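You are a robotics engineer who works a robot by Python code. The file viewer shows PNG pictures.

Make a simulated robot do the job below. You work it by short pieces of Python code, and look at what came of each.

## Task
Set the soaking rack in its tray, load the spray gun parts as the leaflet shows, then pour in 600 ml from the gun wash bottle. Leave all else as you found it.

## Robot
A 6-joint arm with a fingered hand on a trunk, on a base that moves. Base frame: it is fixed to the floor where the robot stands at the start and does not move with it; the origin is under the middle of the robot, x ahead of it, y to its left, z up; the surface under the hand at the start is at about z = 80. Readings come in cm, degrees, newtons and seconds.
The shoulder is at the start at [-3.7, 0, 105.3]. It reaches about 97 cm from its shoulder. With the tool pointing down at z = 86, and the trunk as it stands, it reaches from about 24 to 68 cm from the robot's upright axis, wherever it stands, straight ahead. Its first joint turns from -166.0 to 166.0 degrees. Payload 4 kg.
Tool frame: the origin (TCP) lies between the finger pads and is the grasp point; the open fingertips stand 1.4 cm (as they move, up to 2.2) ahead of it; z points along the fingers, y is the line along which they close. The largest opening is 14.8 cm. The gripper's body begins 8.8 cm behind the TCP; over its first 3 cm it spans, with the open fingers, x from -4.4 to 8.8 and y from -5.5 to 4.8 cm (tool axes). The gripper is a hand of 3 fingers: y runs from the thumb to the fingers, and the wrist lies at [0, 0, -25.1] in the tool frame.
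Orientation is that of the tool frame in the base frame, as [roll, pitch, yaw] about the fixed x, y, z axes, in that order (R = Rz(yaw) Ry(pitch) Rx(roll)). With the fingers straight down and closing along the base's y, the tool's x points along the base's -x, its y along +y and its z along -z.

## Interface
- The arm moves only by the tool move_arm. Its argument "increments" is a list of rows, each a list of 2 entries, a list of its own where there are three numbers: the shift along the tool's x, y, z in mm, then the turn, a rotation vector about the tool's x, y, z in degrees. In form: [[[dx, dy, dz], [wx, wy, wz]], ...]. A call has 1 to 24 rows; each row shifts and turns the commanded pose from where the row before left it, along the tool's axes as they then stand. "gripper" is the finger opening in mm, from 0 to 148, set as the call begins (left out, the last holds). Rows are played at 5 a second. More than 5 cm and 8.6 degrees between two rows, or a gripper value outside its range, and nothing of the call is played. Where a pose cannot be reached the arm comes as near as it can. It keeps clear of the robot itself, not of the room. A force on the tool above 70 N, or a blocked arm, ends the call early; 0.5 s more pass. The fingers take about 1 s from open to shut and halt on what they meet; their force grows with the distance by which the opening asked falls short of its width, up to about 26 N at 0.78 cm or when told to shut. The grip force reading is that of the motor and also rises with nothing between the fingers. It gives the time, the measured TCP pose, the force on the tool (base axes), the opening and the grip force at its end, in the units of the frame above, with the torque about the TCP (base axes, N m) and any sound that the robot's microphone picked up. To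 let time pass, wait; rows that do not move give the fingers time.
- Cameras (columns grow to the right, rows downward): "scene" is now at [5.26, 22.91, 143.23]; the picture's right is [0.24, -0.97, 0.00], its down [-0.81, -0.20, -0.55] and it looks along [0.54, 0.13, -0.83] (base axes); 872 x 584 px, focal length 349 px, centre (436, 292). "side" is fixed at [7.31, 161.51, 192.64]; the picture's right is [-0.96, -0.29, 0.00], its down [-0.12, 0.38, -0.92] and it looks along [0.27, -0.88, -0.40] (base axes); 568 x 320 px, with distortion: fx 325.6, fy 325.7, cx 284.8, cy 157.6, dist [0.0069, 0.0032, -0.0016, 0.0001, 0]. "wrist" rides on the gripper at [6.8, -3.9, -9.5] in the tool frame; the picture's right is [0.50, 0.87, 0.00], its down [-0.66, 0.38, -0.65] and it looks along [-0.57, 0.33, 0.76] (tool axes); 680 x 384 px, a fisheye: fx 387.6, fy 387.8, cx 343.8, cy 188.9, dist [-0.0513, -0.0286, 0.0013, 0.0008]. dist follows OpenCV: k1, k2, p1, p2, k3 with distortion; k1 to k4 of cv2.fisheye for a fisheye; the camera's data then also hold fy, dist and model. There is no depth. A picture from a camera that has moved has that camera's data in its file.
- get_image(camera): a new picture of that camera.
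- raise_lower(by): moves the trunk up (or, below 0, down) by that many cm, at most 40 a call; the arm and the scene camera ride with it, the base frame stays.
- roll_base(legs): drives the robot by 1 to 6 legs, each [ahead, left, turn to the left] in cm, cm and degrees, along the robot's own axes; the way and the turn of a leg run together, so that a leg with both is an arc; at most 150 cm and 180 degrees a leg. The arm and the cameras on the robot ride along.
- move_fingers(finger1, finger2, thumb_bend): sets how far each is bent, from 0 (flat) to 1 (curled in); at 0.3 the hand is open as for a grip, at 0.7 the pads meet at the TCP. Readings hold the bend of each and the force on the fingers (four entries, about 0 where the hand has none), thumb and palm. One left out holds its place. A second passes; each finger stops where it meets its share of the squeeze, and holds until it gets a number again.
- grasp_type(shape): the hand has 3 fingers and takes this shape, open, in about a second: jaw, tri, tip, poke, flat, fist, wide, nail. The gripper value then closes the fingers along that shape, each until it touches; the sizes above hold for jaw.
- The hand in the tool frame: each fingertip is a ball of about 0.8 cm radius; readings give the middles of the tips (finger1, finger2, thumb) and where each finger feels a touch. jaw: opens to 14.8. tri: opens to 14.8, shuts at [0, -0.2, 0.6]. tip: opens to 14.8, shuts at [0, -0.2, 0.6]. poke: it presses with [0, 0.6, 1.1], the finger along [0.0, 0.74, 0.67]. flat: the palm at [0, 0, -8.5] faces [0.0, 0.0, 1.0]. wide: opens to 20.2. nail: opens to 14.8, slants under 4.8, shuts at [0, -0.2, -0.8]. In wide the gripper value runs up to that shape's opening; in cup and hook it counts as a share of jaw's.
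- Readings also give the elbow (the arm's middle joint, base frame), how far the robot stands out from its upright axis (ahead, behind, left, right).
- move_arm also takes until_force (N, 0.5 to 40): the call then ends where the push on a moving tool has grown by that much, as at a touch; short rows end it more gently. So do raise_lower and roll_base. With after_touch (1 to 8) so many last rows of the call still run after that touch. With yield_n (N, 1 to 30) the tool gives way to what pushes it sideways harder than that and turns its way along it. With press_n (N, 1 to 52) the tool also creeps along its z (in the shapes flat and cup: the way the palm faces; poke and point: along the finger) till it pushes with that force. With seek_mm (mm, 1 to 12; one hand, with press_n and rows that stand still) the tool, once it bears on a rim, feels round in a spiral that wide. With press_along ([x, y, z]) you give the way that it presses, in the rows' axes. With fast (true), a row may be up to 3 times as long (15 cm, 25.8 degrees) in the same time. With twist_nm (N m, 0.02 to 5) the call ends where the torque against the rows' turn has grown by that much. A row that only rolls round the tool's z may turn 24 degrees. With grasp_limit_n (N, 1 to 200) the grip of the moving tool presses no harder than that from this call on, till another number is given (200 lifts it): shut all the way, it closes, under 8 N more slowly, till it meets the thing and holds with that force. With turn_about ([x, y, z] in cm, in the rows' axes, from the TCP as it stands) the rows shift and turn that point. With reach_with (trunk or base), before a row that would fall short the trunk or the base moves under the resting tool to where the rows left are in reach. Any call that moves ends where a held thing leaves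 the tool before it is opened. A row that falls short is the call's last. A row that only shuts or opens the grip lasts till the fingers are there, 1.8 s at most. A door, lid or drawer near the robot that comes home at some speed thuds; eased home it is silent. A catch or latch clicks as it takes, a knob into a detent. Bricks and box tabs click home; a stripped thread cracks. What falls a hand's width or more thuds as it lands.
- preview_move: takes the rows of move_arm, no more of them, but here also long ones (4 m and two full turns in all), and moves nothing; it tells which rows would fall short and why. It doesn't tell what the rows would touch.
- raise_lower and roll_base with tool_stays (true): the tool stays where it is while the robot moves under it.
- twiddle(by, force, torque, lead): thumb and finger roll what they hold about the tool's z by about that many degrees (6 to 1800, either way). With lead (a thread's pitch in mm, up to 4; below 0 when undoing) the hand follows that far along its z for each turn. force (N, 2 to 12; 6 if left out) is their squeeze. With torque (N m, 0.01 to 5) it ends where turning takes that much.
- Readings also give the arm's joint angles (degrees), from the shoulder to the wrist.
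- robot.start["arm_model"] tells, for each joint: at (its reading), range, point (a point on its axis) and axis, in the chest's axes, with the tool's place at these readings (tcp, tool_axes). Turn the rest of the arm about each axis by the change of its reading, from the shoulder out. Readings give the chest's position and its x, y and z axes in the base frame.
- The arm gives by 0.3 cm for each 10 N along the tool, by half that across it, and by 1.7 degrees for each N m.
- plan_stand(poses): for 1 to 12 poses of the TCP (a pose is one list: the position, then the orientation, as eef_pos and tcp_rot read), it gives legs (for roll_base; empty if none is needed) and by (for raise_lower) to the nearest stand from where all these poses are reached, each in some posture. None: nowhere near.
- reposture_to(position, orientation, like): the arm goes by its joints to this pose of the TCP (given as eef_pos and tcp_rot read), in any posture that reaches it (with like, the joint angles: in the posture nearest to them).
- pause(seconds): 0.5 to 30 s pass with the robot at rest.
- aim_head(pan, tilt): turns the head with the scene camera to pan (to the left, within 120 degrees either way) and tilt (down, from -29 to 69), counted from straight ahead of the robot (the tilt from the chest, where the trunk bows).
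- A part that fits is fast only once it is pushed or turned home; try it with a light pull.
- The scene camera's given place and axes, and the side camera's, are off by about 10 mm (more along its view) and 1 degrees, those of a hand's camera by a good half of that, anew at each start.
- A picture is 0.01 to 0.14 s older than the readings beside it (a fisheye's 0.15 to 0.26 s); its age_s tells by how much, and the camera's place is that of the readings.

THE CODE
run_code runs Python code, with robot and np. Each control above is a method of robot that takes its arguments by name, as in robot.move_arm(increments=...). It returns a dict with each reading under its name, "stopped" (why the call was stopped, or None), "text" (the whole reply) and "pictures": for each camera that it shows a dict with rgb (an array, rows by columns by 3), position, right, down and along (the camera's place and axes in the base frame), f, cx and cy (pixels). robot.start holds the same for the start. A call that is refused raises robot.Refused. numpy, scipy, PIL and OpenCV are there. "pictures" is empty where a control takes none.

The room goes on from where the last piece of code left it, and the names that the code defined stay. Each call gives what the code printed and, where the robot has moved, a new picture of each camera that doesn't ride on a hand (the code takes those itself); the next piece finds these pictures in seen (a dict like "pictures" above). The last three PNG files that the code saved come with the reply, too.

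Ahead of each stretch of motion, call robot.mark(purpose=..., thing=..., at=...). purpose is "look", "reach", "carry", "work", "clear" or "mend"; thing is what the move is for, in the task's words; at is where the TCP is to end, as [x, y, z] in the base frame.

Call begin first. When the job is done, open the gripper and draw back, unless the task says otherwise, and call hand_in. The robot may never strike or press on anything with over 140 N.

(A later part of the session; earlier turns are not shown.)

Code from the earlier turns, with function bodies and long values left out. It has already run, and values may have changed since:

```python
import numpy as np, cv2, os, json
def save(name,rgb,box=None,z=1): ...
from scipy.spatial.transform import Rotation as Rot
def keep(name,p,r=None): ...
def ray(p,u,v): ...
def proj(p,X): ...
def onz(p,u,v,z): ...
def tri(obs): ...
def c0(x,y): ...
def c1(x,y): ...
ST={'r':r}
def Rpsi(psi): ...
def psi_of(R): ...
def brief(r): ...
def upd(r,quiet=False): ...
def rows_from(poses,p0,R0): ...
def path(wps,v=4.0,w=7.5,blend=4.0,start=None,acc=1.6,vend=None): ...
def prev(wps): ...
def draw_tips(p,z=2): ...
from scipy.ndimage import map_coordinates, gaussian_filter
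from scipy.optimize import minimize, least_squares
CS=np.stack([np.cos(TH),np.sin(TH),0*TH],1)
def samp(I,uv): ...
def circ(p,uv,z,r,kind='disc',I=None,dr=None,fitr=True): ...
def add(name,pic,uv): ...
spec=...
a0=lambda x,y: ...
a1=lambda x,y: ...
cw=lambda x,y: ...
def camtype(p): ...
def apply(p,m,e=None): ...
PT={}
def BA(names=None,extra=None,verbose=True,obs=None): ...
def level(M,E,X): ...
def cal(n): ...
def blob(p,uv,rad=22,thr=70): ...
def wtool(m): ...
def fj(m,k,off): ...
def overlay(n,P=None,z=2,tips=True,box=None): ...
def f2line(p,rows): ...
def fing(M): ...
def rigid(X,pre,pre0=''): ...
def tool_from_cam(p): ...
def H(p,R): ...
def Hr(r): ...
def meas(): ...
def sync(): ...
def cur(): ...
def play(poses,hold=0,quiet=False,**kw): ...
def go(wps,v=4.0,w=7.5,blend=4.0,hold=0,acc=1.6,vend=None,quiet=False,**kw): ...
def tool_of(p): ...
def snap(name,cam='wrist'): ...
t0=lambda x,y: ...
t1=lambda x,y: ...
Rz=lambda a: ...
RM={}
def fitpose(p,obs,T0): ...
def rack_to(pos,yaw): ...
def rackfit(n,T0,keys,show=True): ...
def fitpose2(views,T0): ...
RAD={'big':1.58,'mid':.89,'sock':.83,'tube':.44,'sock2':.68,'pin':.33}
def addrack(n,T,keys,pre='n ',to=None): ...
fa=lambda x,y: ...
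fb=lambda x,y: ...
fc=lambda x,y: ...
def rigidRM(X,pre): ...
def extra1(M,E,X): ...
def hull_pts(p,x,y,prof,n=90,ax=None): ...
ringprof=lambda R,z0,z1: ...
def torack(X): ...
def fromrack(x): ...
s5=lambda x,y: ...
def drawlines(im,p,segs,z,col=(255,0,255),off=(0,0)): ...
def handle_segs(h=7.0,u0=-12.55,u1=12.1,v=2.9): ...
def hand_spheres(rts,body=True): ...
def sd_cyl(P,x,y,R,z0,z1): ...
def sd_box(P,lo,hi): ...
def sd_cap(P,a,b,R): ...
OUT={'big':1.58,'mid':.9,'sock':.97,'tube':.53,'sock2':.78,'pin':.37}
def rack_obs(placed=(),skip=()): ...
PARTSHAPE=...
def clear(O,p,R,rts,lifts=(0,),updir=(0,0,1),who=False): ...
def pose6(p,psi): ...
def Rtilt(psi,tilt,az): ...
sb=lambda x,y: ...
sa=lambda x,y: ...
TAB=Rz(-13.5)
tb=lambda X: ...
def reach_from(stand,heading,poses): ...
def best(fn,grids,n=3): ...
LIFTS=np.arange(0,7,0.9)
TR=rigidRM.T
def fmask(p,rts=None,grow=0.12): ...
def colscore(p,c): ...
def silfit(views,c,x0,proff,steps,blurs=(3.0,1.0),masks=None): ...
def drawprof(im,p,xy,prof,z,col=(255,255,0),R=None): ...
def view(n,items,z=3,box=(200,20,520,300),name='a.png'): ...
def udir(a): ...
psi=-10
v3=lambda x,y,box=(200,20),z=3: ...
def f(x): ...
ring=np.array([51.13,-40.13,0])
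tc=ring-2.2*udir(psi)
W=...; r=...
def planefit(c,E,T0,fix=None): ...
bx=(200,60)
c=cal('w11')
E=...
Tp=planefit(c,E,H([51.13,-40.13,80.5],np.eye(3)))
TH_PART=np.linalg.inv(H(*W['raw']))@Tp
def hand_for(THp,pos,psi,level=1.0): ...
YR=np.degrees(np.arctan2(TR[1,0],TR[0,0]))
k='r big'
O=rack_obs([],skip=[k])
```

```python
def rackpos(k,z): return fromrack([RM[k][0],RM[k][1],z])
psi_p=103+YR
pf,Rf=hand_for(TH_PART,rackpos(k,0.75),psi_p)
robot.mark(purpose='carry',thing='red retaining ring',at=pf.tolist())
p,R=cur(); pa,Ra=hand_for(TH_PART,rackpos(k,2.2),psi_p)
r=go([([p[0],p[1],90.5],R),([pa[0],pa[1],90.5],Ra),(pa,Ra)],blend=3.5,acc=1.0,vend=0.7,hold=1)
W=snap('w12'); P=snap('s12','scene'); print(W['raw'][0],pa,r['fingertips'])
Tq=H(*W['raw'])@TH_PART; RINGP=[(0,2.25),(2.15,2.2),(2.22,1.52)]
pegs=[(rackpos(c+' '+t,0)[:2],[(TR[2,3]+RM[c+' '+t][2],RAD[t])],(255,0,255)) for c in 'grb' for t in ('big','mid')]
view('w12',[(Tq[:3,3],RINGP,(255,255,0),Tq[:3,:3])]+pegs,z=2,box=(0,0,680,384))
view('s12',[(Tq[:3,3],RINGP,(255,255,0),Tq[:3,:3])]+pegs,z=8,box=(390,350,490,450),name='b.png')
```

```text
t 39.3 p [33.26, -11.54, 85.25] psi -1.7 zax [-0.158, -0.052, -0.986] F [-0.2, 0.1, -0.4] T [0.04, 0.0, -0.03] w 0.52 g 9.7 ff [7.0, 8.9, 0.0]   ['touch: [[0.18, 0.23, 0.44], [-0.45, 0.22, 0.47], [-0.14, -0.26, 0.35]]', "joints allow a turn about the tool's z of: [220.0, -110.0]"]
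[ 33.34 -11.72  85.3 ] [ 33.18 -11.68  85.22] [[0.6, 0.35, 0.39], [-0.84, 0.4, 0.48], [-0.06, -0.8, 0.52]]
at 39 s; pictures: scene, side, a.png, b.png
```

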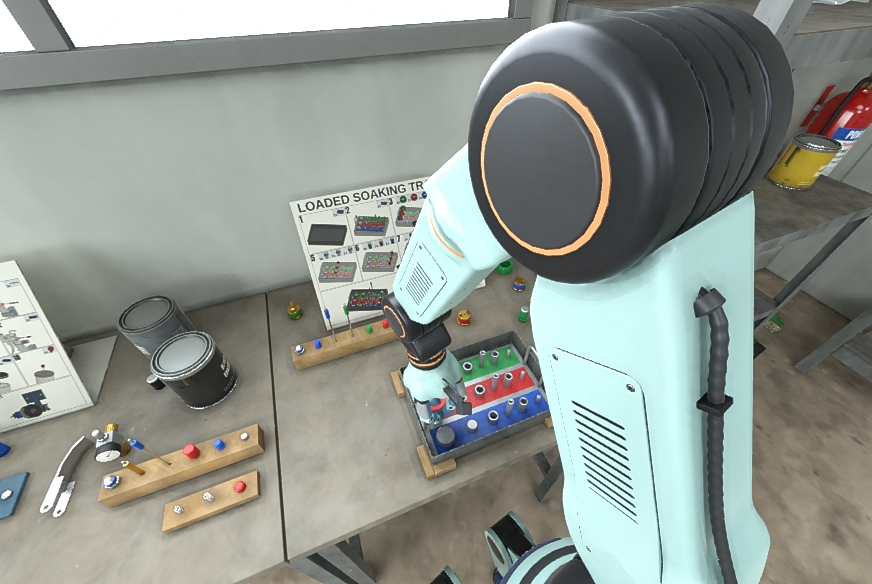

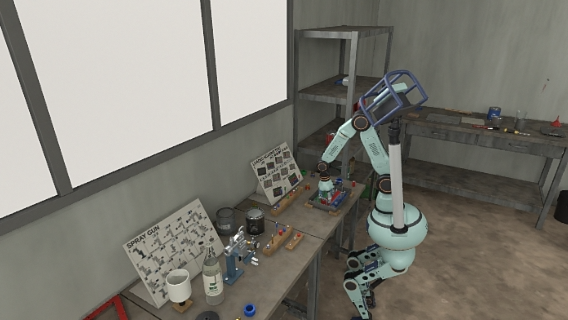

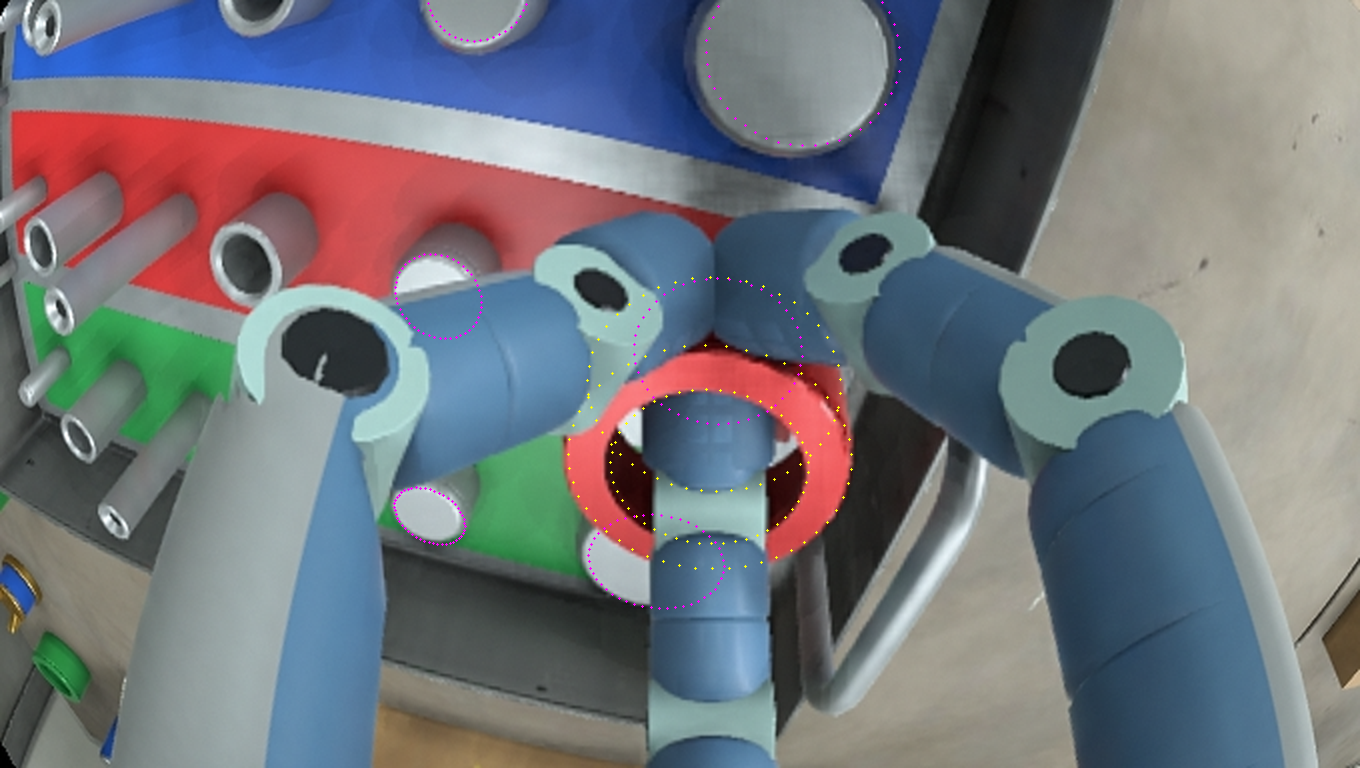

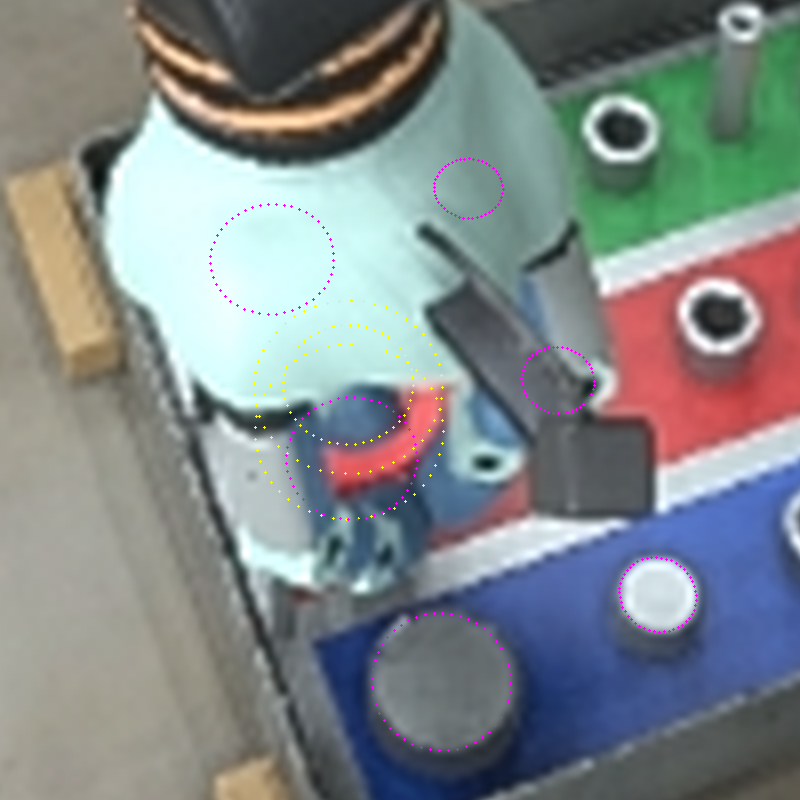

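```python
def refine_pts(n,keys,T=None,lab=None):
    p=cal(n); T=TR if T is None else T; ob={}
    for k in keys:
        t=k.split()[1]; X=T[:3,:3]@RM[k]+T[:3,3]; px=np.linalg.norm(X-p['position'])/p['f']
        uv0=np.array(cw(*lab[k])) if lab and k in lab else proj(p,X)
        uv,rr,sc=circ(p,uv0,X[2],RAD[t],spec[t][2],dr=max(px*.9,0.06)); ob[k]=uv
        print(k,np.round(uv-proj(p,X),1),round(rr,2),round(sc,1),np.round(onz(p,*uv,X[2])-X,2)[:2])
    return ob
ob=refine_pts('w12',['b big','g mid','r sock','r tube','r sock2','g sock2','g tube'],lab={'b big':(794,58),'r sock':(246,264),'r tube':(58,308),'r sock2':(42,245),'g sock2':(79,437),'g tube':(114,521)})
for k_,uv in ob.items(): add('n '+k_,'w12',uv)
BA(extra=extra1); rigidRM(PT,'n '); TR=rigidRM.T; TRi=np.linalg.inv(TR); YR=np.degrees(np.arctan2(TR[1,0],TR[0,0])); print(TR[:3,3],YR)
c=cal('w12')
E=[(2.22,1.52,[v3(*q,bx) for q in [(470,405),(400,413),(345,450),(317,510),(340,575),(380,610),(560,603),(600,565),(613,520),(585,455),(535,415)]]),
   (2.15,2.2,[v3(*q,bx) for q in [(251,500),(275,585),(330,635),(375,655),(565,655),(630,620),(675,545),(600,392),(655,445)]])]
Tq=planefit(c,E,Tq); print(torack(Tq[:3,3]),RM['r big'])
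```

```text
b big [-5.9  3.3] 1.55 6.3 [ 0.12 -0.19]
g mid [-1.3 -1.5] 0.86 8.4 [-0.09 -0.04]
r sock [ 2.2 -0.5] 0.79 5.4 [-0.01  0.12]
r tube [2.3 0.5] 0.45 5.9 [0.03 0.18]
r sock2 [ 2.2 -0.2] 0.63 5.9 [0.02 0.22]
g sock2 [ 1.4 -1.3] 0.66 5.4 [-0.1   0.22]
g tube [ 1.3 -1.6] 0.45 5.3 [-0.13  0.21]
cost 68.48674661960176 n 288
w [-0.28  0.39  1.41 -0.44 -0.38  0.06] [0.04 0.1  0.12 0.13 0.14 0.1 ]
s [ 0.2  -0.06 -0.67  0.31 -0.02  0.3 ] [0.19 0.24 0.15 0.19 0.16 0.11]
s9 err [ 0.    0.    0.    0.01 -0.01 -0.01] rms 0.12 []
scene0 err [ 0.   -0.   -0.   -0.02 -0.02  0.02] rms 0.33 []
scene1 err [-0.    0.    0.    0.02  0.01 -0.01] rms 0.23 []
w1 err [-0.01  0.01 -0.01  0.02  0.05  0.13] rms 0.34 []
w12 err [-0.02  0.03  0.02 -0.02 -0.02  0.04] rms 0.16 []
w2 err [-0.04  0.01 -0.06 -0.04  0.13  0.  ] rms 0.49 []
w3 err [ 0.07 -0.01  0.07  0.1   0.01 -0.06] rms 0.27 []
w8 err [ 0.   -0.03 -0.02 -0.18  0.04 -0.01] rms 0.18 []
wrist0 err [-0.   -0.01 -0.   -0.02  0.02 -0.08] rms 0.25 []
[ 33.23 -21.28  80.88] -104.4852455669643
centre [ 35.69 -11.78  83.34] axis [-0.  0.  1.] tilt 0.3 rms 0.040682485240325424 sd [0.07 0.02 0.06 0.01 0.01]
[-9.82  0.    2.46] [-9.71  0.    1.2 ]
at 39 s; pictures: none, as the robot has not moved
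```

```python
def lower(dxy,dzs,until=2.5,**kw):
    p,R=cur(); d=np.array([dxy[0],dxy[1],0.])
    return play([(p+d*min(1,(i+1)/2)+[0,0,-z],R) for i,z in enumerate(dzs)],until_force=until,**kw)
d=rackpos('r big',0)-Tq[:3,3]
r=lower(d,[0.4,0.8,1.05,1.25,1.4,1.55,1.7,1.82,1.94,2.05,2.15])
W=snap('w13'); Tq=H(*W['raw'])@TH_PART; print(torack(Tq[:3,3]))
view('w13',[(Tq[:3,3],RINGP,(255,255,0),Tq[:3,:3])],box=(200,60,520,340))
```

```text
t 41.8 p [33.34, -11.87, 83.63] psi -1.7 zax [-0.158, -0.052, -0.986] F [-0.6, -0.7, 0.3] T [-0.01, -0.01, -0.01] w 0.64 g 8.3 ff [5.1, 9.4, 0.0] STOP stopped in row 10: the force on the tool changed by as much as was asked; the commanded pose now lies on the row's line, as far along as the tool got ['touch: [[0.25, 0.27, 0.45], [-0.47, 0.25, 0.25], [-0.29, -0.26, 0.39]]', "joints allow a turn about the tool's z of: [220.0, -110.0]", "stopped in row 10: the force on the tool changed by as much as was asked; the commanded pose now lies on the row's line, as far along as the tool got"]
[-9.67  0.01  0.69]
at 42 s; pictures: scene, side, a.png
```

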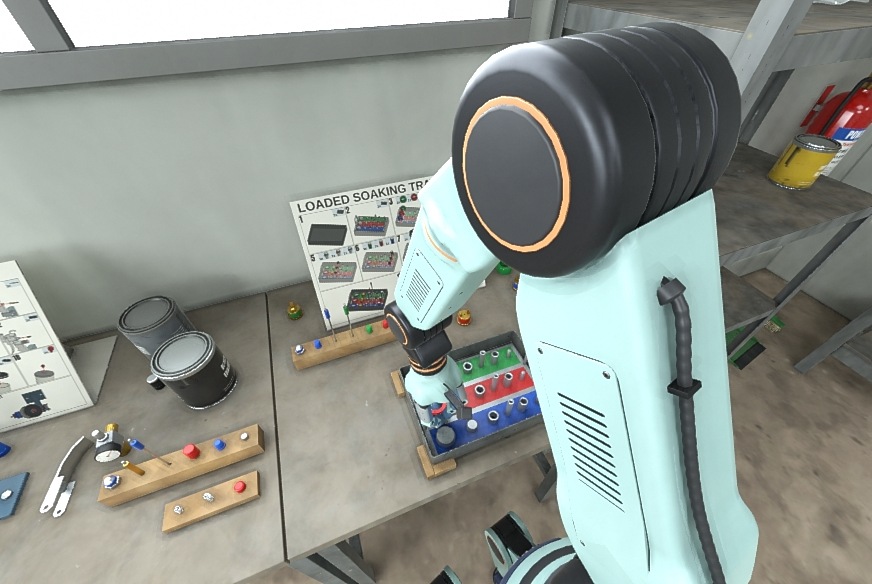

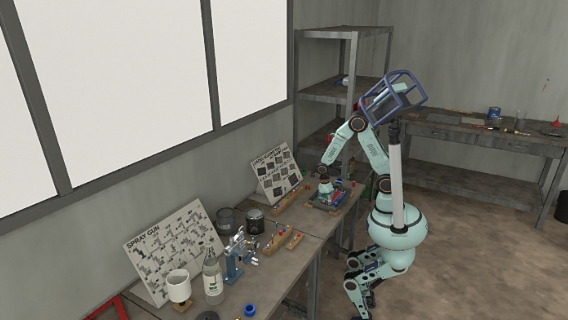

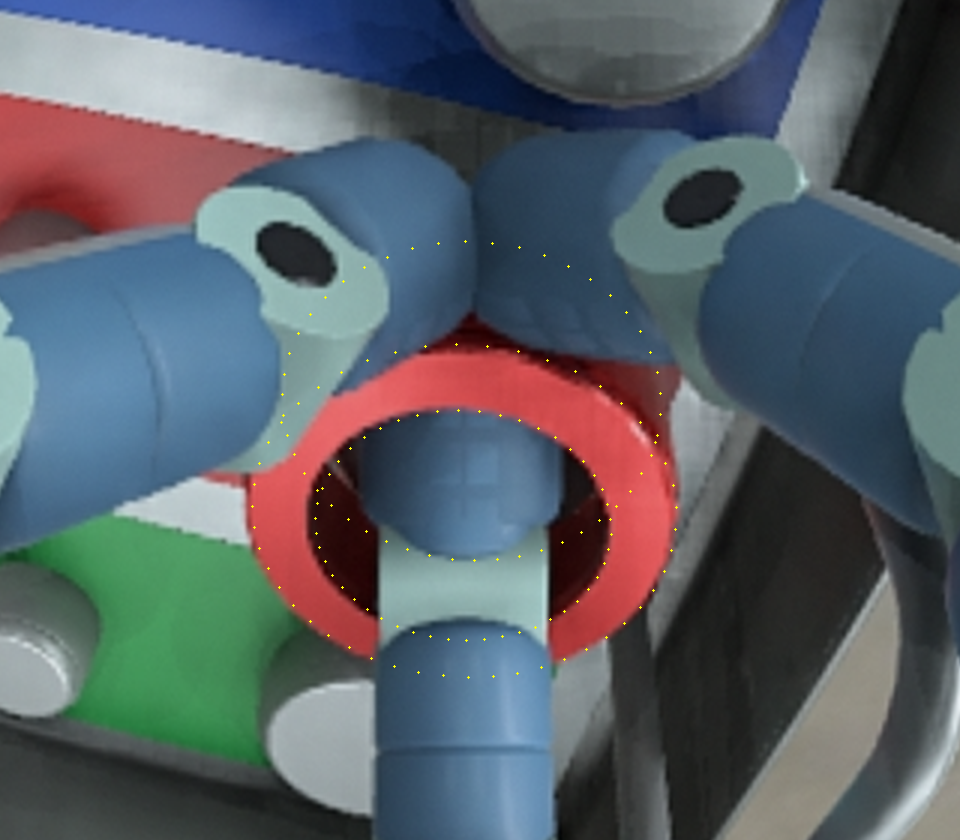

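```python
robot.mark(purpose='clear',thing='red retaining ring',at=(cur()[0]+[0,0,8]).tolist())
p,R=cur()
r=play([(p+[0,0,0.15],R),(p+[0,0,0.3],R)],hold=1,gripper=19)
W=snap('w14')
view('w14',[(rackpos('r big',0),RINGP,(255,255,0),np.eye(3))],box=(200,60,520,340))
```

```text
t 42.9 p [33.25, -11.78, 83.82] psi -1.7 zax [-0.158, -0.052, -0.986] F [-1.1, 0.6, 0.8] T [0.0, 0.01, 0.01] w 2.01 g 0.1 ff [0.0, 0.6, 0.0]   ['touch: [-, [-1.33, 1.28, 1.48], -]', "joints allow a turn about the tool's z of: [220.0, -110.0]"]
at 43 s; pictures: scene, side, a.png
```

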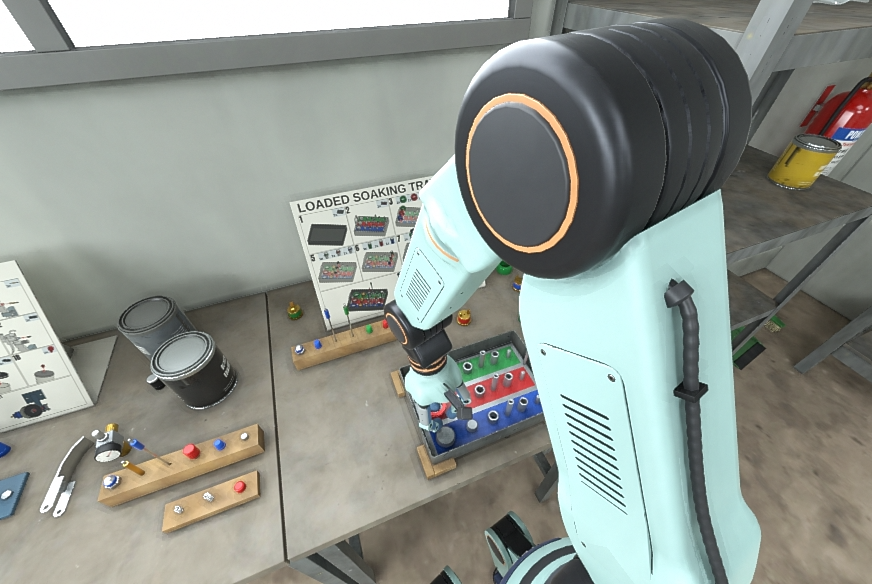

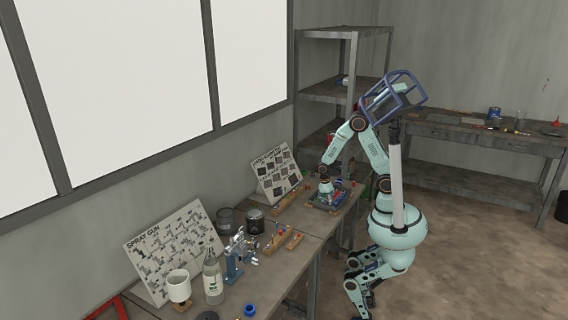

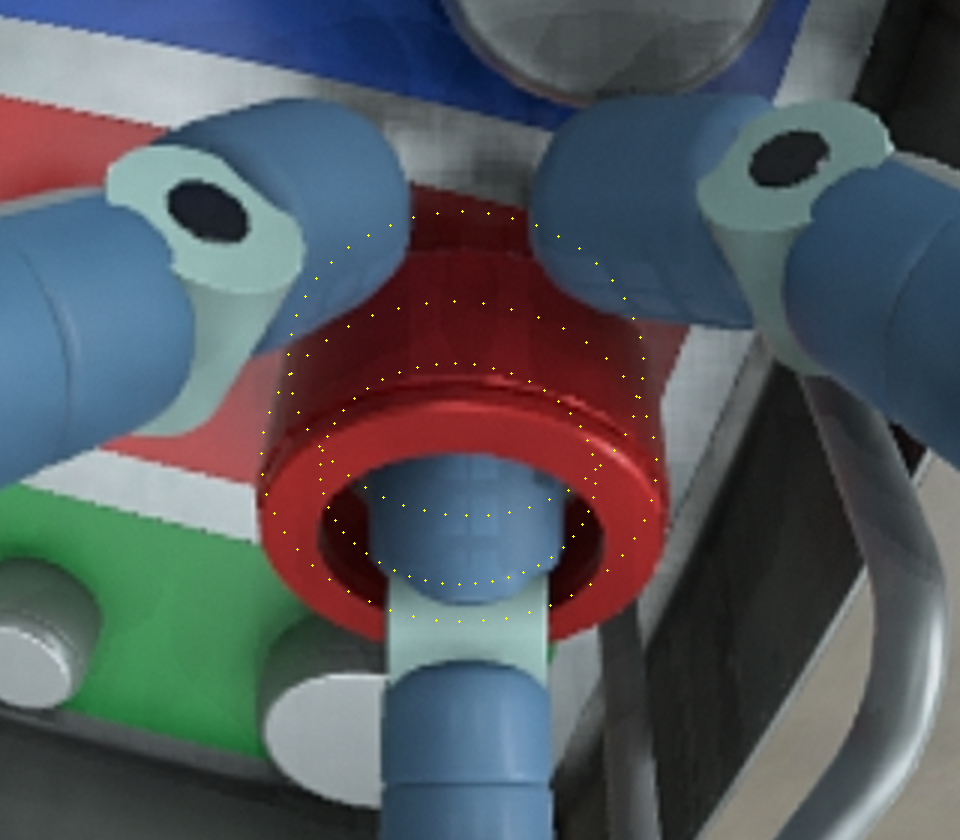

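```python
c=cal('w14')
E=[(2.22,1.52,[v3(*q,bx) for q in [(465,453),(400,461),(345,492),(318,538),(340,585),(382,608),(552,604),(590,575),(604,535),(575,488),(525,462)]]),
   (2.15,2.2,[v3(*q,bx) for q in [(259,510),(285,580),(335,620),(380,640),(555,640),(615,610),(660,550),(465,398),(350,420),(580,422),(640,462)]]),
   (0,2.22,[v3(*q,bx) for q in [(470,250),(420,253),(520,254)]])]
Tq=planefit(c,E,H(rackpos('r big',0.3),np.eye(3))); print(torack(Tq[:3,3]),TR[:3,:3].T@Tq[:3,2])
t,R=W['raw']; 
for f_ in r['fingertips']: X=t+R@f_; print(torack(X), np.linalg.inv(Tq)@[*X,1])
print('touch',torack(t+R@[-1.33,1.28,1.48]))
view('w14',[(Tq[:3,3],RINGP,(255,255,0),Tq[:3,:3])],box=(200,60,520,340))
```

```text
centre [ 35.44 -11.85  81.73] axis [0.23 0.02 0.97] tilt 13.3 rms 0.026878290901931112 sd [0.04 0.02 0.04 0.01 0.01]
[-9.68 -0.23  0.85] [-0.08  0.22  0.97]
[-10.39  -3.67   2.4 ] [-3.43  1.52  0.82  1.  ]
[-9.7  -0.62  2.16] [-0.66  0.09  1.2   1.  ]
[-7.54 -3.03  2.73] [-3.59 -1.41  1.06  1.  ]
touch [-9.95 -1.07  1.23]
at 43 s; pictures: a.png
```

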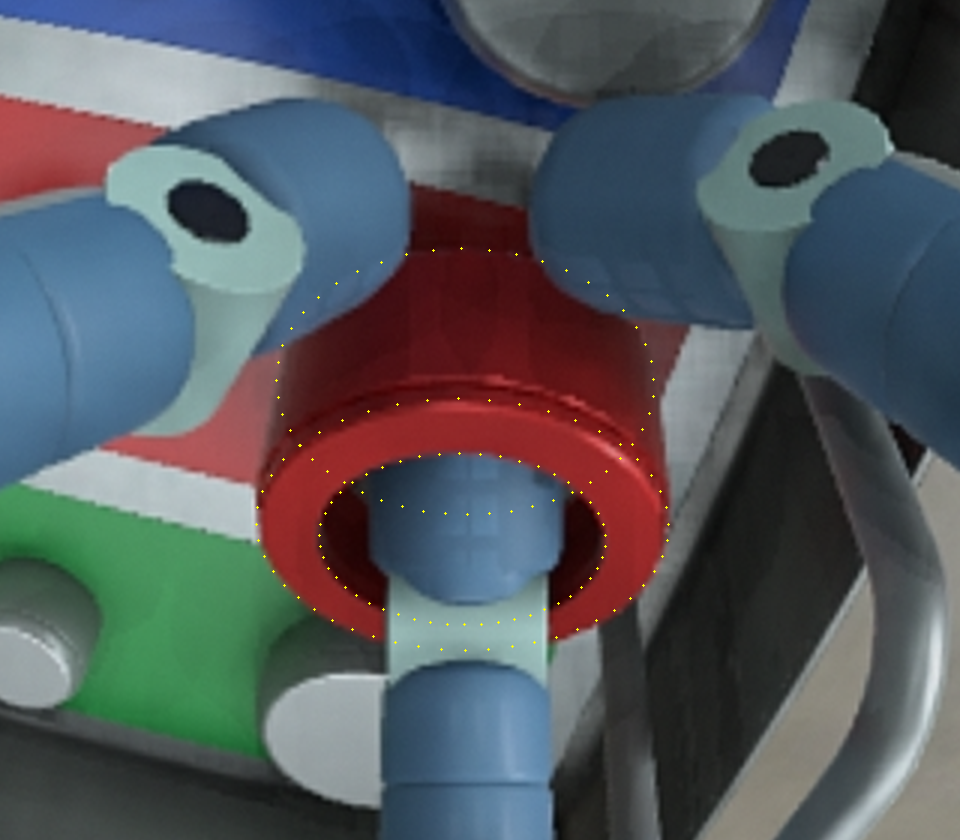

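```python
p,R=cur(); f2d=udir(psi_p)
r=play([(p+f2d*a+[0,0,b],R) for a,b in [(0.25,0.15),(0.5,0.35),(0.7,0.6),(0.8,0.95),(0.8,1.5),(0.8,2.2)]],hold=1,gripper=23)
W=snap('w15')
view('w15',[(rackpos('r big',0),RINGP,(255,255,0),np.eye(3))],box=(200,40,520,320))
```

```text
t 44.6 p [34.04, -11.85, 86.01] psi -1.8 zax [-0.158, -0.054, -0.986] F [-0.3, 0.2, 1.3] T [-0.03, 0.0, -0.01] w 2.48 g 0.1 ff [0.0, 0.0, 0.0]   ["joints allow a turn about the tool's z of: [230.0, -110.0]"]
at 45 s; pictures: scene, side, a.png
```

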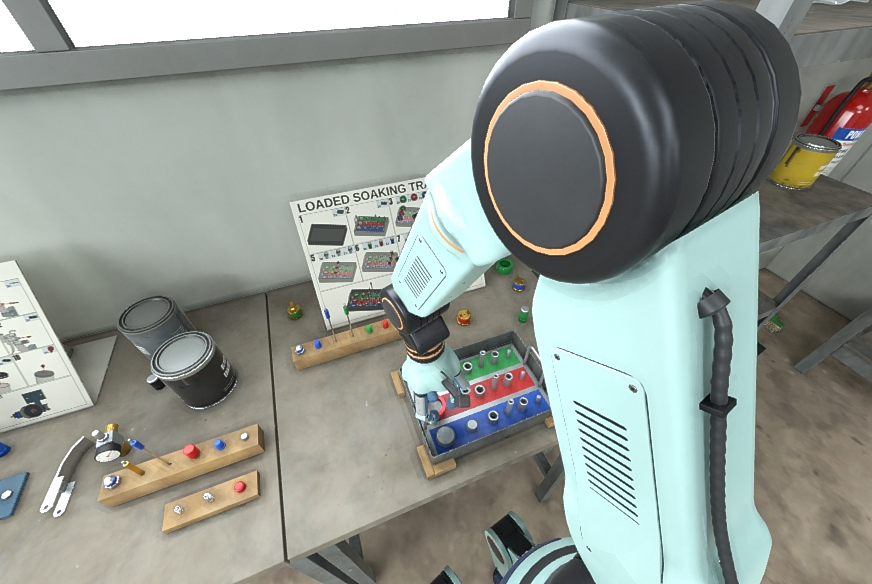

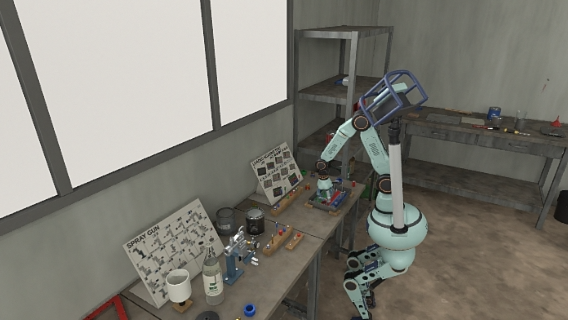

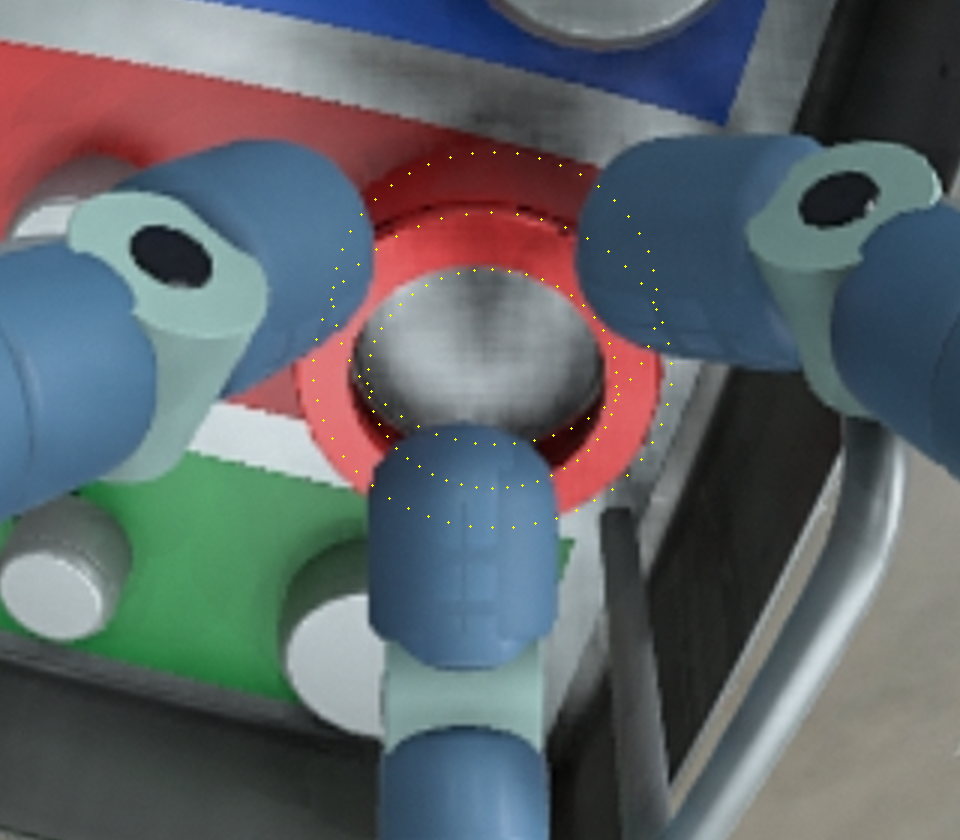

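```python
PARTSHAPE['big']=[(2.27,0,2.22)]; OUT['big']=1.75; OUT['mid']=1.03
for k,rng in [('g big',range(150,186,5)),('b big',range(175,211,5))]:
    O=rack_obs(['r big'],skip=[k])
    for lev in (1,0.6):
        print(k,lev,[(a,clear(O,*hand_for(TH_PART,[RM[k][0],RM[k][1],0.7],a,lev),1.1,LIFTS,who=True),clear(O,*hand_for(TH_PART,[RM[k][0],RM[k][1],1.0],a,lev),1.8,LIFTS)) for a in rng])
for a,k in [(168,'g big'),(195,'b big')]:
    print(prev([hand_for(TH_PART,rackpos(k,0.7),a+YR)]))
ring=np.array([58.94,-52.35,0])
for a in (-40,-20,0): print(prev([(ring-2.2*udir(a)+[0,0,82.2],a)]))
print(ST['r']['joint angles'])
```

```text
g big 1 [(150, (0.34, 'part r big 0', 'f1'), 0.14), (155, (0.52, 'g mid', 'th'), 0.42), (160, (0.48, 'g mid', 'th'), 0.49), (165, (0.49, 'g mid', 'th'), 0.56), (170, (0.55, 'g mid', 'th'), 0.67), (175, (0.65, 'g mid', 'th'), 0.5), (180, (0.63, 'wall+v', 'th'), 0.2), (185, (0.37, 'wall+v', 'th'), -0.07)]
g big 0.6 [(150, (0.29, 'part r big 0', 'f1'), 0.08), (155, (0.31, 'g mid', 'th'), 0.18), (160, (0.27, 'g mid', 'th'), 0.21), (165, (0.28, 'g mid', 'th'), 0.29), (170, (0.34, 'g mid', 'th'), 0.42), (175, (0.46, 'g mid', 'th'), 0.36), (180, (0.45, 'wall+v', 'th'), 0.05), (185, (0.19, 'wall+v', 'th'), -0.24)]
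b big 1 [(175, (-0.46, 'wall-v', 'f1'), -0.66), (180, (-0.18, 'wall-v', 'f1'), -0.41), (185, (0.13, 'wall-v', 'f1'), -0.13), (190, (0.44, 'wall-v', 'f1'), 0.16), (195, (0.41, 'b mid', 'f1'), 0.39), (200, (0.4, 'b mid', 'f1'), 0.31), (205, (0.44, 'b mid', 'f1'), 0.29), (210, (0.52, 'b mid', 'f1'), 0.29)]
b big 0.6 [(175, (-0.47, 'wall-v', 'f1'), -0.73), (180, (-0.17, 'wall-v', 'f1'), -0.46), (185, (0.13, 'wall-v', 'f1'), -0.18), (190, (0.3, 'b mid', 'f1'), 0.17), (195, (0.24, 'b mid', 'f1'), 0.18), (200, (0.24, 'b mid', 'f1'), 0.11), (205, (0.29, 'b mid', 'f1'), 0.09), (210, (0.37, 'b mid', 'f1'), 0.12)]
every row is in reach
fingertips at the last pose, as now bent (base frame): [[38.2, -15.6, 83.0], [41.1, -13.9, 82.6], [41.2, -17.1, 83.2]]
every row is in reach
fingertips at the last pose, as now bent (base frame): [[28.3, -13.9, 83.0], [30.1, -11.0, 82.6], [31.7, -13.8, 83.3]]
every row is in reach
fingertips at the last pose, as now bent (base frame): [[57.7, -48.9, 81.5], [58.8, -52.1, 81.5], [55.5, -51.5, 81.6]]
every row is in reach
fingertips at the last pose, as now bent (base frame): [[56.6, -49.6, 81.5], [58.7, -52.2, 81.5], [55.5, -52.7, 81.6]]
every row is in reach
fingertips at the last pose, as now bent (base frame): [[55.8, -50.5, 81.5], [58.7, -52.3, 81.5], [55.9, -53.9, 81.6]]
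[1.6, 11.0, 0.0, 128.9, -4.8, 38.9, -56.2]
at 45 s; pictures: scene, side
```

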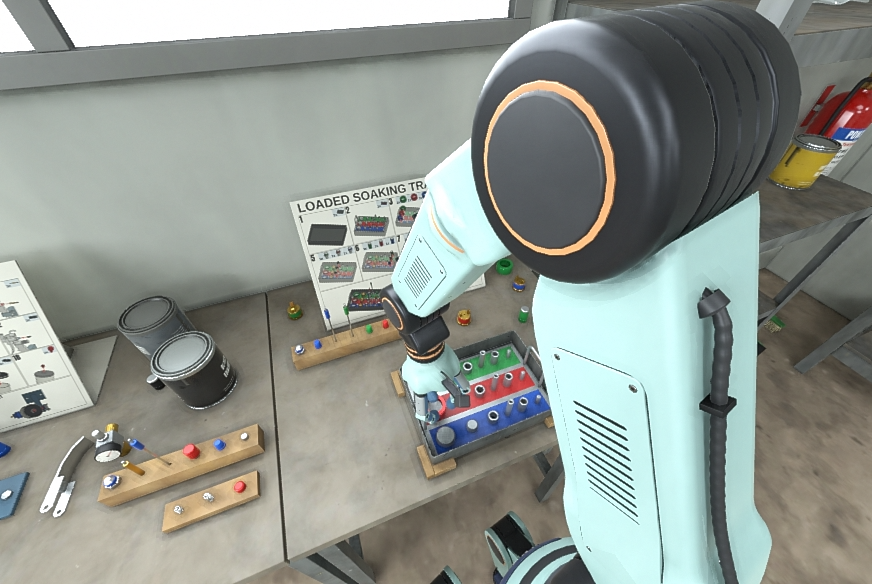

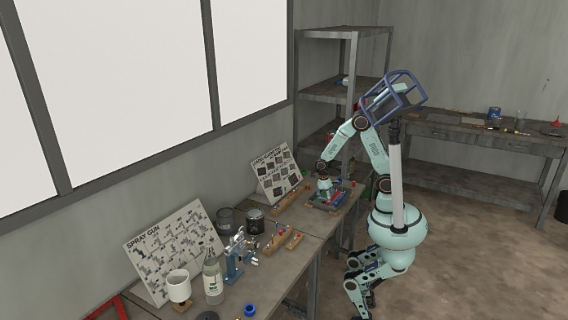

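```python
def onplane(c,uv,n,d):
    r_=ray(c,*uv); return c['position']+r_*(d-c['position']@n)/(r_@n)
for n,q,l in [('s9',(289.7,201.5),13.1),('s9',(468,169),-29.3),('scene1',(324,181.5),13.1),('scene1',(486.5,153.7),-29.3)]: print(tb(onplane(cal(n),q,TAB[:,1],l)))
print(tb(tri([(cal('s9'),289.7,201.5),(cal('scene1'),324,181.5),(cal('scene0'),*c0(583,66))])[0]))
b9=lambda x,y:(280+(x+.5)/4-.5,200+(y+.5)/4-.5); c9=cal('s9')
for nm,q,z in [('blk NL',(55,637),83.5),('blk FL',(45,590),83.5),('blk FR',(628,420),83.5),('blk NR',(650,463),83.5),('blk NL bot',(76,680),79.9),('b needle',(224,566),83.5),('g needle',(292,546),83.5),('r needle',(609,451),83.5),('g cap',(60,452),81),('r cap',(737,479),81),('g knob',(978,437),84.3),('b knob',(822,191),84.3),('b plug',(150,566),85.5),('g plug',(356,506),85.5),('r plug',(422,485),85.5),('r noz',(485,474),84.8),('g noz',(546,455),84.8),('b noz',(76,592),84.8),('leafBL',(187,521),79.9),('leafBR',(824,342),79.9)]:
    X=onz(c9,*b9(*q),z); print(nm,X,tb(X))
```

```text
[ 88.9  13.1 102.5]
[ 80.1 -29.3 106.8]
[ 72.3  13.1 110.9]
[ 80.2 -29.3 106.7]
[ 81.6  12.7 106.4]
blk NL [61.12  6.54 83.5 ] [57.9 20.6 83.5]
blk FL [64.44  5.94 83.5 ] [61.3 20.8 83.5]
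blk FR [ 56.36 -27.27  83.5 ] [ 61.2 -13.4  83.5]
blk NR [ 52.76 -26.32  83.5 ] [ 57.4 -13.3  83.5]
blk NL bot [60.75  6.57 79.9 ] [57.5 20.6 79.9]
b needle [60.3  -2.68 83.5 ] [59.3 11.5 83.5]
g needle [59.39 -6.36 83.5 ] [59.2  7.7 83.5]
r needle [ 54.95 -24.89  83.5 ] [ 59.2 -11.4  83.5]
g cap [76.53  1.64 81.  ] [74.  19.5 81. ]
r cap [ 50.42 -31.17  81.  ] [ 56.3 -18.5  81. ]
g knob [ 42.57 -42.92  84.3 ] [ 51.4 -31.8  84.3]
b knob [ 65.99 -51.08  84.3 ] [ 76.1 -34.3  84.3]
b plug [60.93  0.84 85.5 ] [59.1 15.  85.5]
g plug [ 58.25 -10.09  85.5 ] [59.   3.8 85.5]
r plug [ 57.46 -13.83  85.5 ] [59.1 -0.  85.5]
r noz [ 56.66 -17.42  84.8 ] [59.2 -3.7 84.8]
g noz [ 55.85 -21.07  84.8 ] [59.2 -7.5 84.8]
b noz [62.19  4.64 84.8 ] [59.4 19.  84.8]
leafBL [67.74 -2.77 79.9 ] [66.5 13.1 79.9]
leafBR [ 57.32 -44.28  79.9 ] [ 66.1 -29.7  79.9]
at 45 s; pictures: none, as the robot has not moved
```

```python
BLK={'b sock':19.0,'b sock2':15.2,'b tube':11.45,'g tube':7.7,'g sock2':3.85,'r sock2':0.05,'r sock':-3.75,'g sock':-7.55,'r tube':-11.35}
SRC={k:(TAB@[59.25,l,0])[:2] for k,l in BLK.items()}
SRC.update({'g big':np.array([58.94,-52.35]),'b big':np.array([31.35,-46.3]),'g mid':np.array([76.4,1.7]),'r mid':np.array([50.4,-31.1]),'b mid':np.array([51.5,-50.6]),'g pin':np.array([42.6,-43.0]),'r pin':np.array([20.78,-43.79]),'b pin':np.array([66.0,-51.2])})
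SRCSHAPE={'big':[(2.27,79.9,82.15)],'mid':[(1.65,79.9,80.3),(1.42,79.9,83.4)],'pin':[(.97,79.9,84.4)],'sock':[(1.1,83.5,84.2),(.8,84.2,85.7)],'sock2':[(.62,83.5,85.6)],'tube':[(.15,83.5,91),(.45,90.8,94.2)]}
PLACED=['r big']
def sd_frame(P,Ti,fn,*a): return fn(P@Ti[:3,:3].T+Ti[:3,3],*a)
TTAB=np.linalg.inv(H([0,0,0],TAB)); TLEAF=np.linalg.inv(H(TAB@[66.2,0,79.9],TAB@Rot.from_euler('y',28.2,degrees=True).as_matrix()))
def world_obs(skip=()):
    O={k:(sd_frame,TRi,*v) for k,v in rack_obs(PLACED,skip=skip).items()}
    O['table']=(sd_frame,TTAB,sd_box,(24,-44,76),(86,130,79.9)); O['block']=(sd_frame,TTAB,sd_box,(57.4,-13.4,79),(61.2,20.7,83.5))
    O['leaflet']=(sd_frame,TLEAF,sd_box,(-.1,-29.7,0),(.6,13.2,30.4)); O['wall']=(sd_frame,TTAB,sd_box,(87,-100,0),(100,200,200))
    O['can']=(sd_cyl,65.5,22.5,5.6,80,92.5)
    for k,xy in SRC.items():
        if k in PLACED or k in skip: continue
        for i,(R_,z0,z1) in enumerate(SRCSHAPE[k.split()[1]]): O['src %s %d'%(k,i)]=(sd_cyl,xy[0],xy[1],R_,z0,z1)
    return O
def path_clear(poses,rt,skip=(),held=None,start=True,n=2):
    O=world_obs(skip); S,Rr,L=hand_spheres(rt)
    if held is not None: S=np.vstack([S,held[0]]); Rr=np.concatenate([Rr,held[1]]); L=L+['held']*len(held[1])
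    ps=([cur()] if start else [])+list(poses); PP=[]
    for (pa,Ra),(pb,Rb) in zip(ps[:-1],ps[1:]):
        m=max(1,int(np.linalg.norm(pb-pa)/0.8))
        for f in (np.arange(m)+1)/m: PP.append((S@Ra.T+pa)*(1-f)+(S@Rb.T+pb)*f)
    if not PP: PP=[S@ps[0][1].T+ps[0][0]]
    P=np.concatenate(PP); RR=np.tile(Rr,len(PP)); out=[]
    for k,o in O.items():
        d=o[0](P,*o[1:])-RR; i=d.argmin(); out.append((round(float(d[i]),2),k,L[i%len(L)],round(i//len(L)/len(PP),2)))
    return sorted(out)[:n]
psi=-20; ring=np.array([58.94,-52.35,0]); tc=ring-2.2*udir(psi)
p,R=cur()
ps=path([([p[0],p[1],92],R),(tc+[-1.5,1,92],psi),(tc+[0,0,85.5],psi)],vend=1.0)
print(len(ps),path_clear(ps,2.1,n=4))
robot.mark(purpose='reach',thing='green retaining ring',at=[tc[0],tc[1],82.4])
r=play(ps,hold=1,gripper=25)
W=snap('w16'); print(W['raw'][0],r['joint angles'])
def holefit(n,c,xy,z=82.12):
    p=cal(n); I=gaussian_filter(p['rgb'].astype(float),(0.8,0.8,0)); m=1-fmask(p,grow=.15).astype(float)
    def f(x):
        tot=0;wt=0
        for z_,r_,sel in [(z,1.52,None),(z-.1,2.23,1),(79.95,2.24,-1)]:
            C=np.array([x[0],x[1],z_]); a=proj(p,C+(r_-.06)*CS); b=proj(p,C+(r_+.06)*CS); w_=samp(m,a)*samp(m,b)
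            if sel:
                v=C-p['position']; v[2]=0; w_=w_*((CS@v)*sel>0.15*np.linalg.norm(v))
            g=np.sqrt(sum((samp(I[...,i],a)-samp(I[...,i],b))**2 for i in range(3))); tot+=(w_*np.sqrt(g)).sum(); wt+=w_.sum()
        return -tot/max(wt,10)
    G=[(f((xy[0]+a,xy[1]+b)),a,b) for a in np.arange(-.6,.61,.1) for b in np.arange(-.6,.61,.1)]; _,a,b=min(G)
    x0=np.array([xy[0]+a,xy[1]+b]); o=minimize(f,x0,method='Nelder-Mead',options={'initial_simplex':[x0,x0+[.06,0],x0+[0,.06]],'xatol':2e-3})
    return o.x,-o.fun
x,sc=holefit('w16','g',ring); print(x,sc)
view('w16',[(x,[(79.95,2.24),(82.02,2.23),(82.12,1.52)])])
```

```text
17 [(0.03, 'h-12_3', 'f1', np.float64(0.0)), (0.03, 'h-12_4', 'f1', np.float64(0.0)), (0.49, 'h-12_2', 'f1', np.float64(0.0)), (1.09, 'h-12_1', 'f2', np.float64(0.0))]
t 48.4 p [56.92, -51.38, 85.39] psi -19.9 zax [-0.004, -0.003, -1.0] F [0.5, -0.3, -0.3] T [0.03, -0.01, -0.02] w 2.63 g 0.0 ff [0.0, 0.1, 0.0]   ["joints allow a turn about the tool's z of: [250.0, -90.0]"]
[ 57.05 -51.36  85.45] [37.3, 59.6, 0.0, 37.5, 6.1, 74.9, -78.5]
[ 59.24 -52.42] 5.864830951304555
at 48 s; pictures: scene, side, a.png
```

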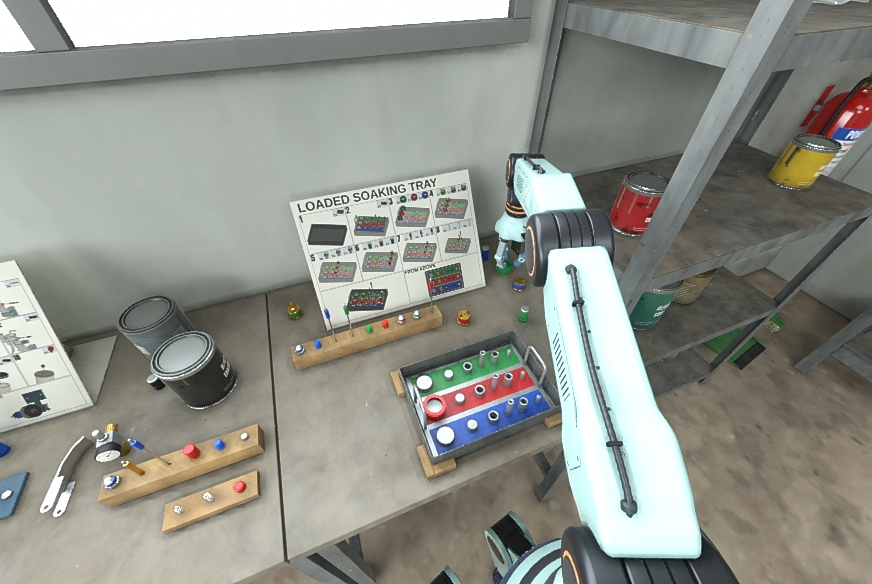

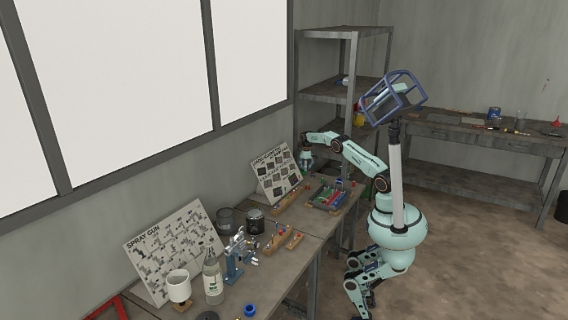

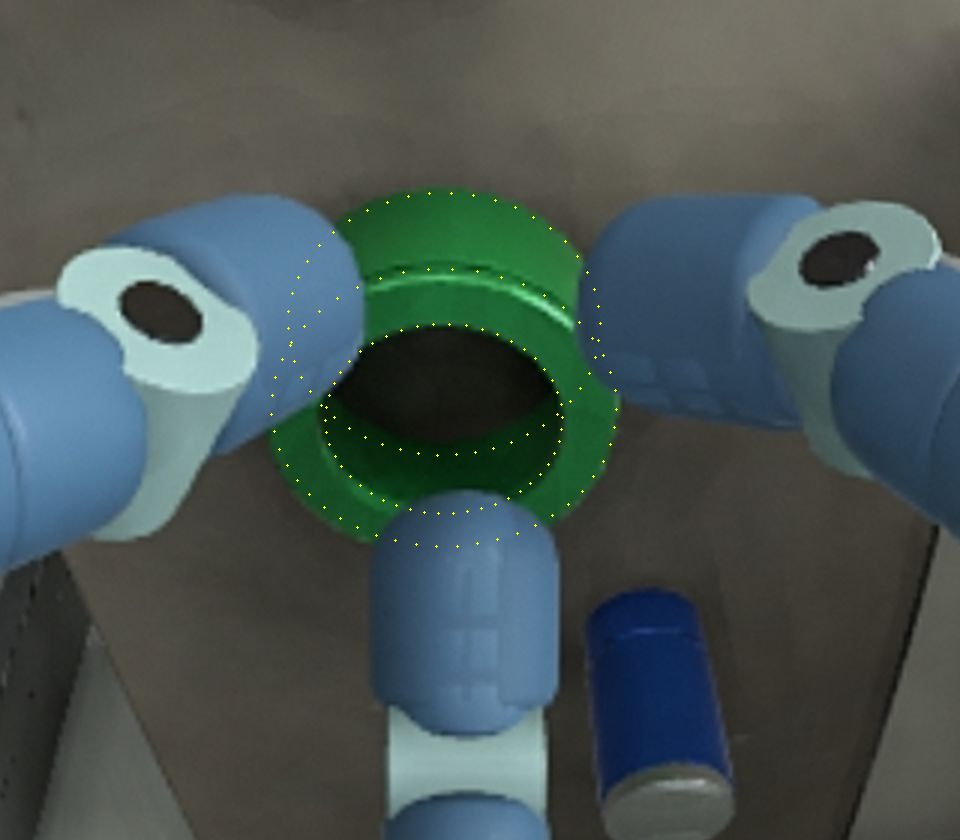

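```python
def sync(gain=0.25):
    t,R=meas()
    if gain<1 and 'cmd' in ST:
        Rc=ST['cmd'][1]; dv=Rot.from_matrix(Rc.T@R).as_rotvec()
        if np.degrees(np.linalg.norm(dv))<0.9: R=Rc@Rot.from_rotvec(dv*gain).as_matrix()
    ST['cmd']=(t,R); return ST['cmd']
def ringhand(n,T0):
    p=cal(n); I=gaussian_filter(p['rgb'].astype(float),(0.8,0.8,0)); m=1-fmask(p,grow=.05).astype(float)
    m[:]=1; m[:,322:390][250:]=0; m[:196,:]=0
    def un(x): return T0[:3,3]+x[:3],Rot.from_rotvec([x[3]*.3,x[4]*.3,0]).as_matrix()@T0[:3,:3]
    def f(x,d):
        t,R=un(x); tot=0;wt=0
        for z_,r_ in [(2.22,1.52),(2.15,2.21)]:
            a=proj(p,t+([0,0,z_]+(r_-d)*CS)@R.T); b=proj(p,t+([0,0,z_]+(r_+d)*CS)@R.T); w_=samp(m,a)*samp(m,b)
            g=np.sqrt(sum((samp(I[...,i],a)-samp(I[...,i],b))**2 for i in range(3))); tot+=(w_*np.sqrt(g)).sum(); wt+=w_.sum()
        return -tot/max(wt,10)+0.3*(x**2).sum()
    x=np.zeros(5)
    for d in (0.12,0.05): x=minimize(f,x,args=(d,),method='Nelder-Mead',options={'initial_simplex':np.vstack([x,x+np.eye(5)*d]),'xatol':2e-3,'fatol':1e-3}).x
    t,R=un(x); print('dx',x,'tilt %.1f'%np.degrees(np.arccos(R[2,2]))); return H(t,R)
TH_RING0=TH_PART.copy()
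sync(); ring=np.array([59.24,-52.42,0]); tc=ring-2.15*udir(psi)
r=go([(tc+[0,0,84.3],psi),(tc+[0,0,82.45],psi)],v=1.2,acc=0.7,vend=0.5,blend=0.5)
r=play([cur()],hold=2,gripper=0,grasp_limit_n=10); print(r['fingertips'])
W=snap('w17'); print(W['raw'][0])
Tp=ringhand('w17',H(*W['raw'])@TH_RING0); TH_PART=np.linalg.inv(H(*W['raw']))@Tp; print(TH_PART[:3,2:],TH_RING0[:3,2:])
view('w17',[(Tp[:3,3],RINGP,(255,255,0),Tp[:3,:3])],box=(200,60,520,340))
```

```text
t 49.8 p [57.24, -51.74, 82.33] psi -19.9 zax [-0.004, -0.003, -1.0] F [-1.3, 0.0, 0.2] T [0.0, -0.01, 0.01] w 2.63 g 0.1 ff [0.0, 0.4, 0.1]   ['touch: [-, [-3.26, 1.76, 0.12], -]', "joints allow a turn about the tool's z of: [250.0, -90.0]"]
t 51.5 p [57.23, -51.74, 82.31] psi -19.9 zax [-0.004, -0.003, -1.0] F [-0.1, 0.4, 0.0] T [0.06, 0.02, -0.05] w 0.69 g 9.5 ff [7.8, 8.1, 0.0]   ['mean force: [-0.12, -0.18, 0.16]', 'touch: [[0.24, 0.2, 0.35], [-0.49, 0.3, 0.24], [-0.17, -0.33, 0.38]]', "joints allow a turn about the tool's z of: [250.0, -90.0]"]
[[0.65, 0.26, 0.4], [-0.89, 0.46, 0.49], [-0.02, -0.78, 0.41]]
[ 57.14 -51.79  82.36]
dx [-0.32 -0.02  0.17 -0.19  0.14] tilt 7.7
[[ 0.12 -2.12]
 [-0.06  1.16]
 [-0.99  1.39]] [[ 0.11 -2.31]
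 [-0.13  1.42]
 [-0.99  1.56]]
at 52 s; pictures: scene, side, a.png
```

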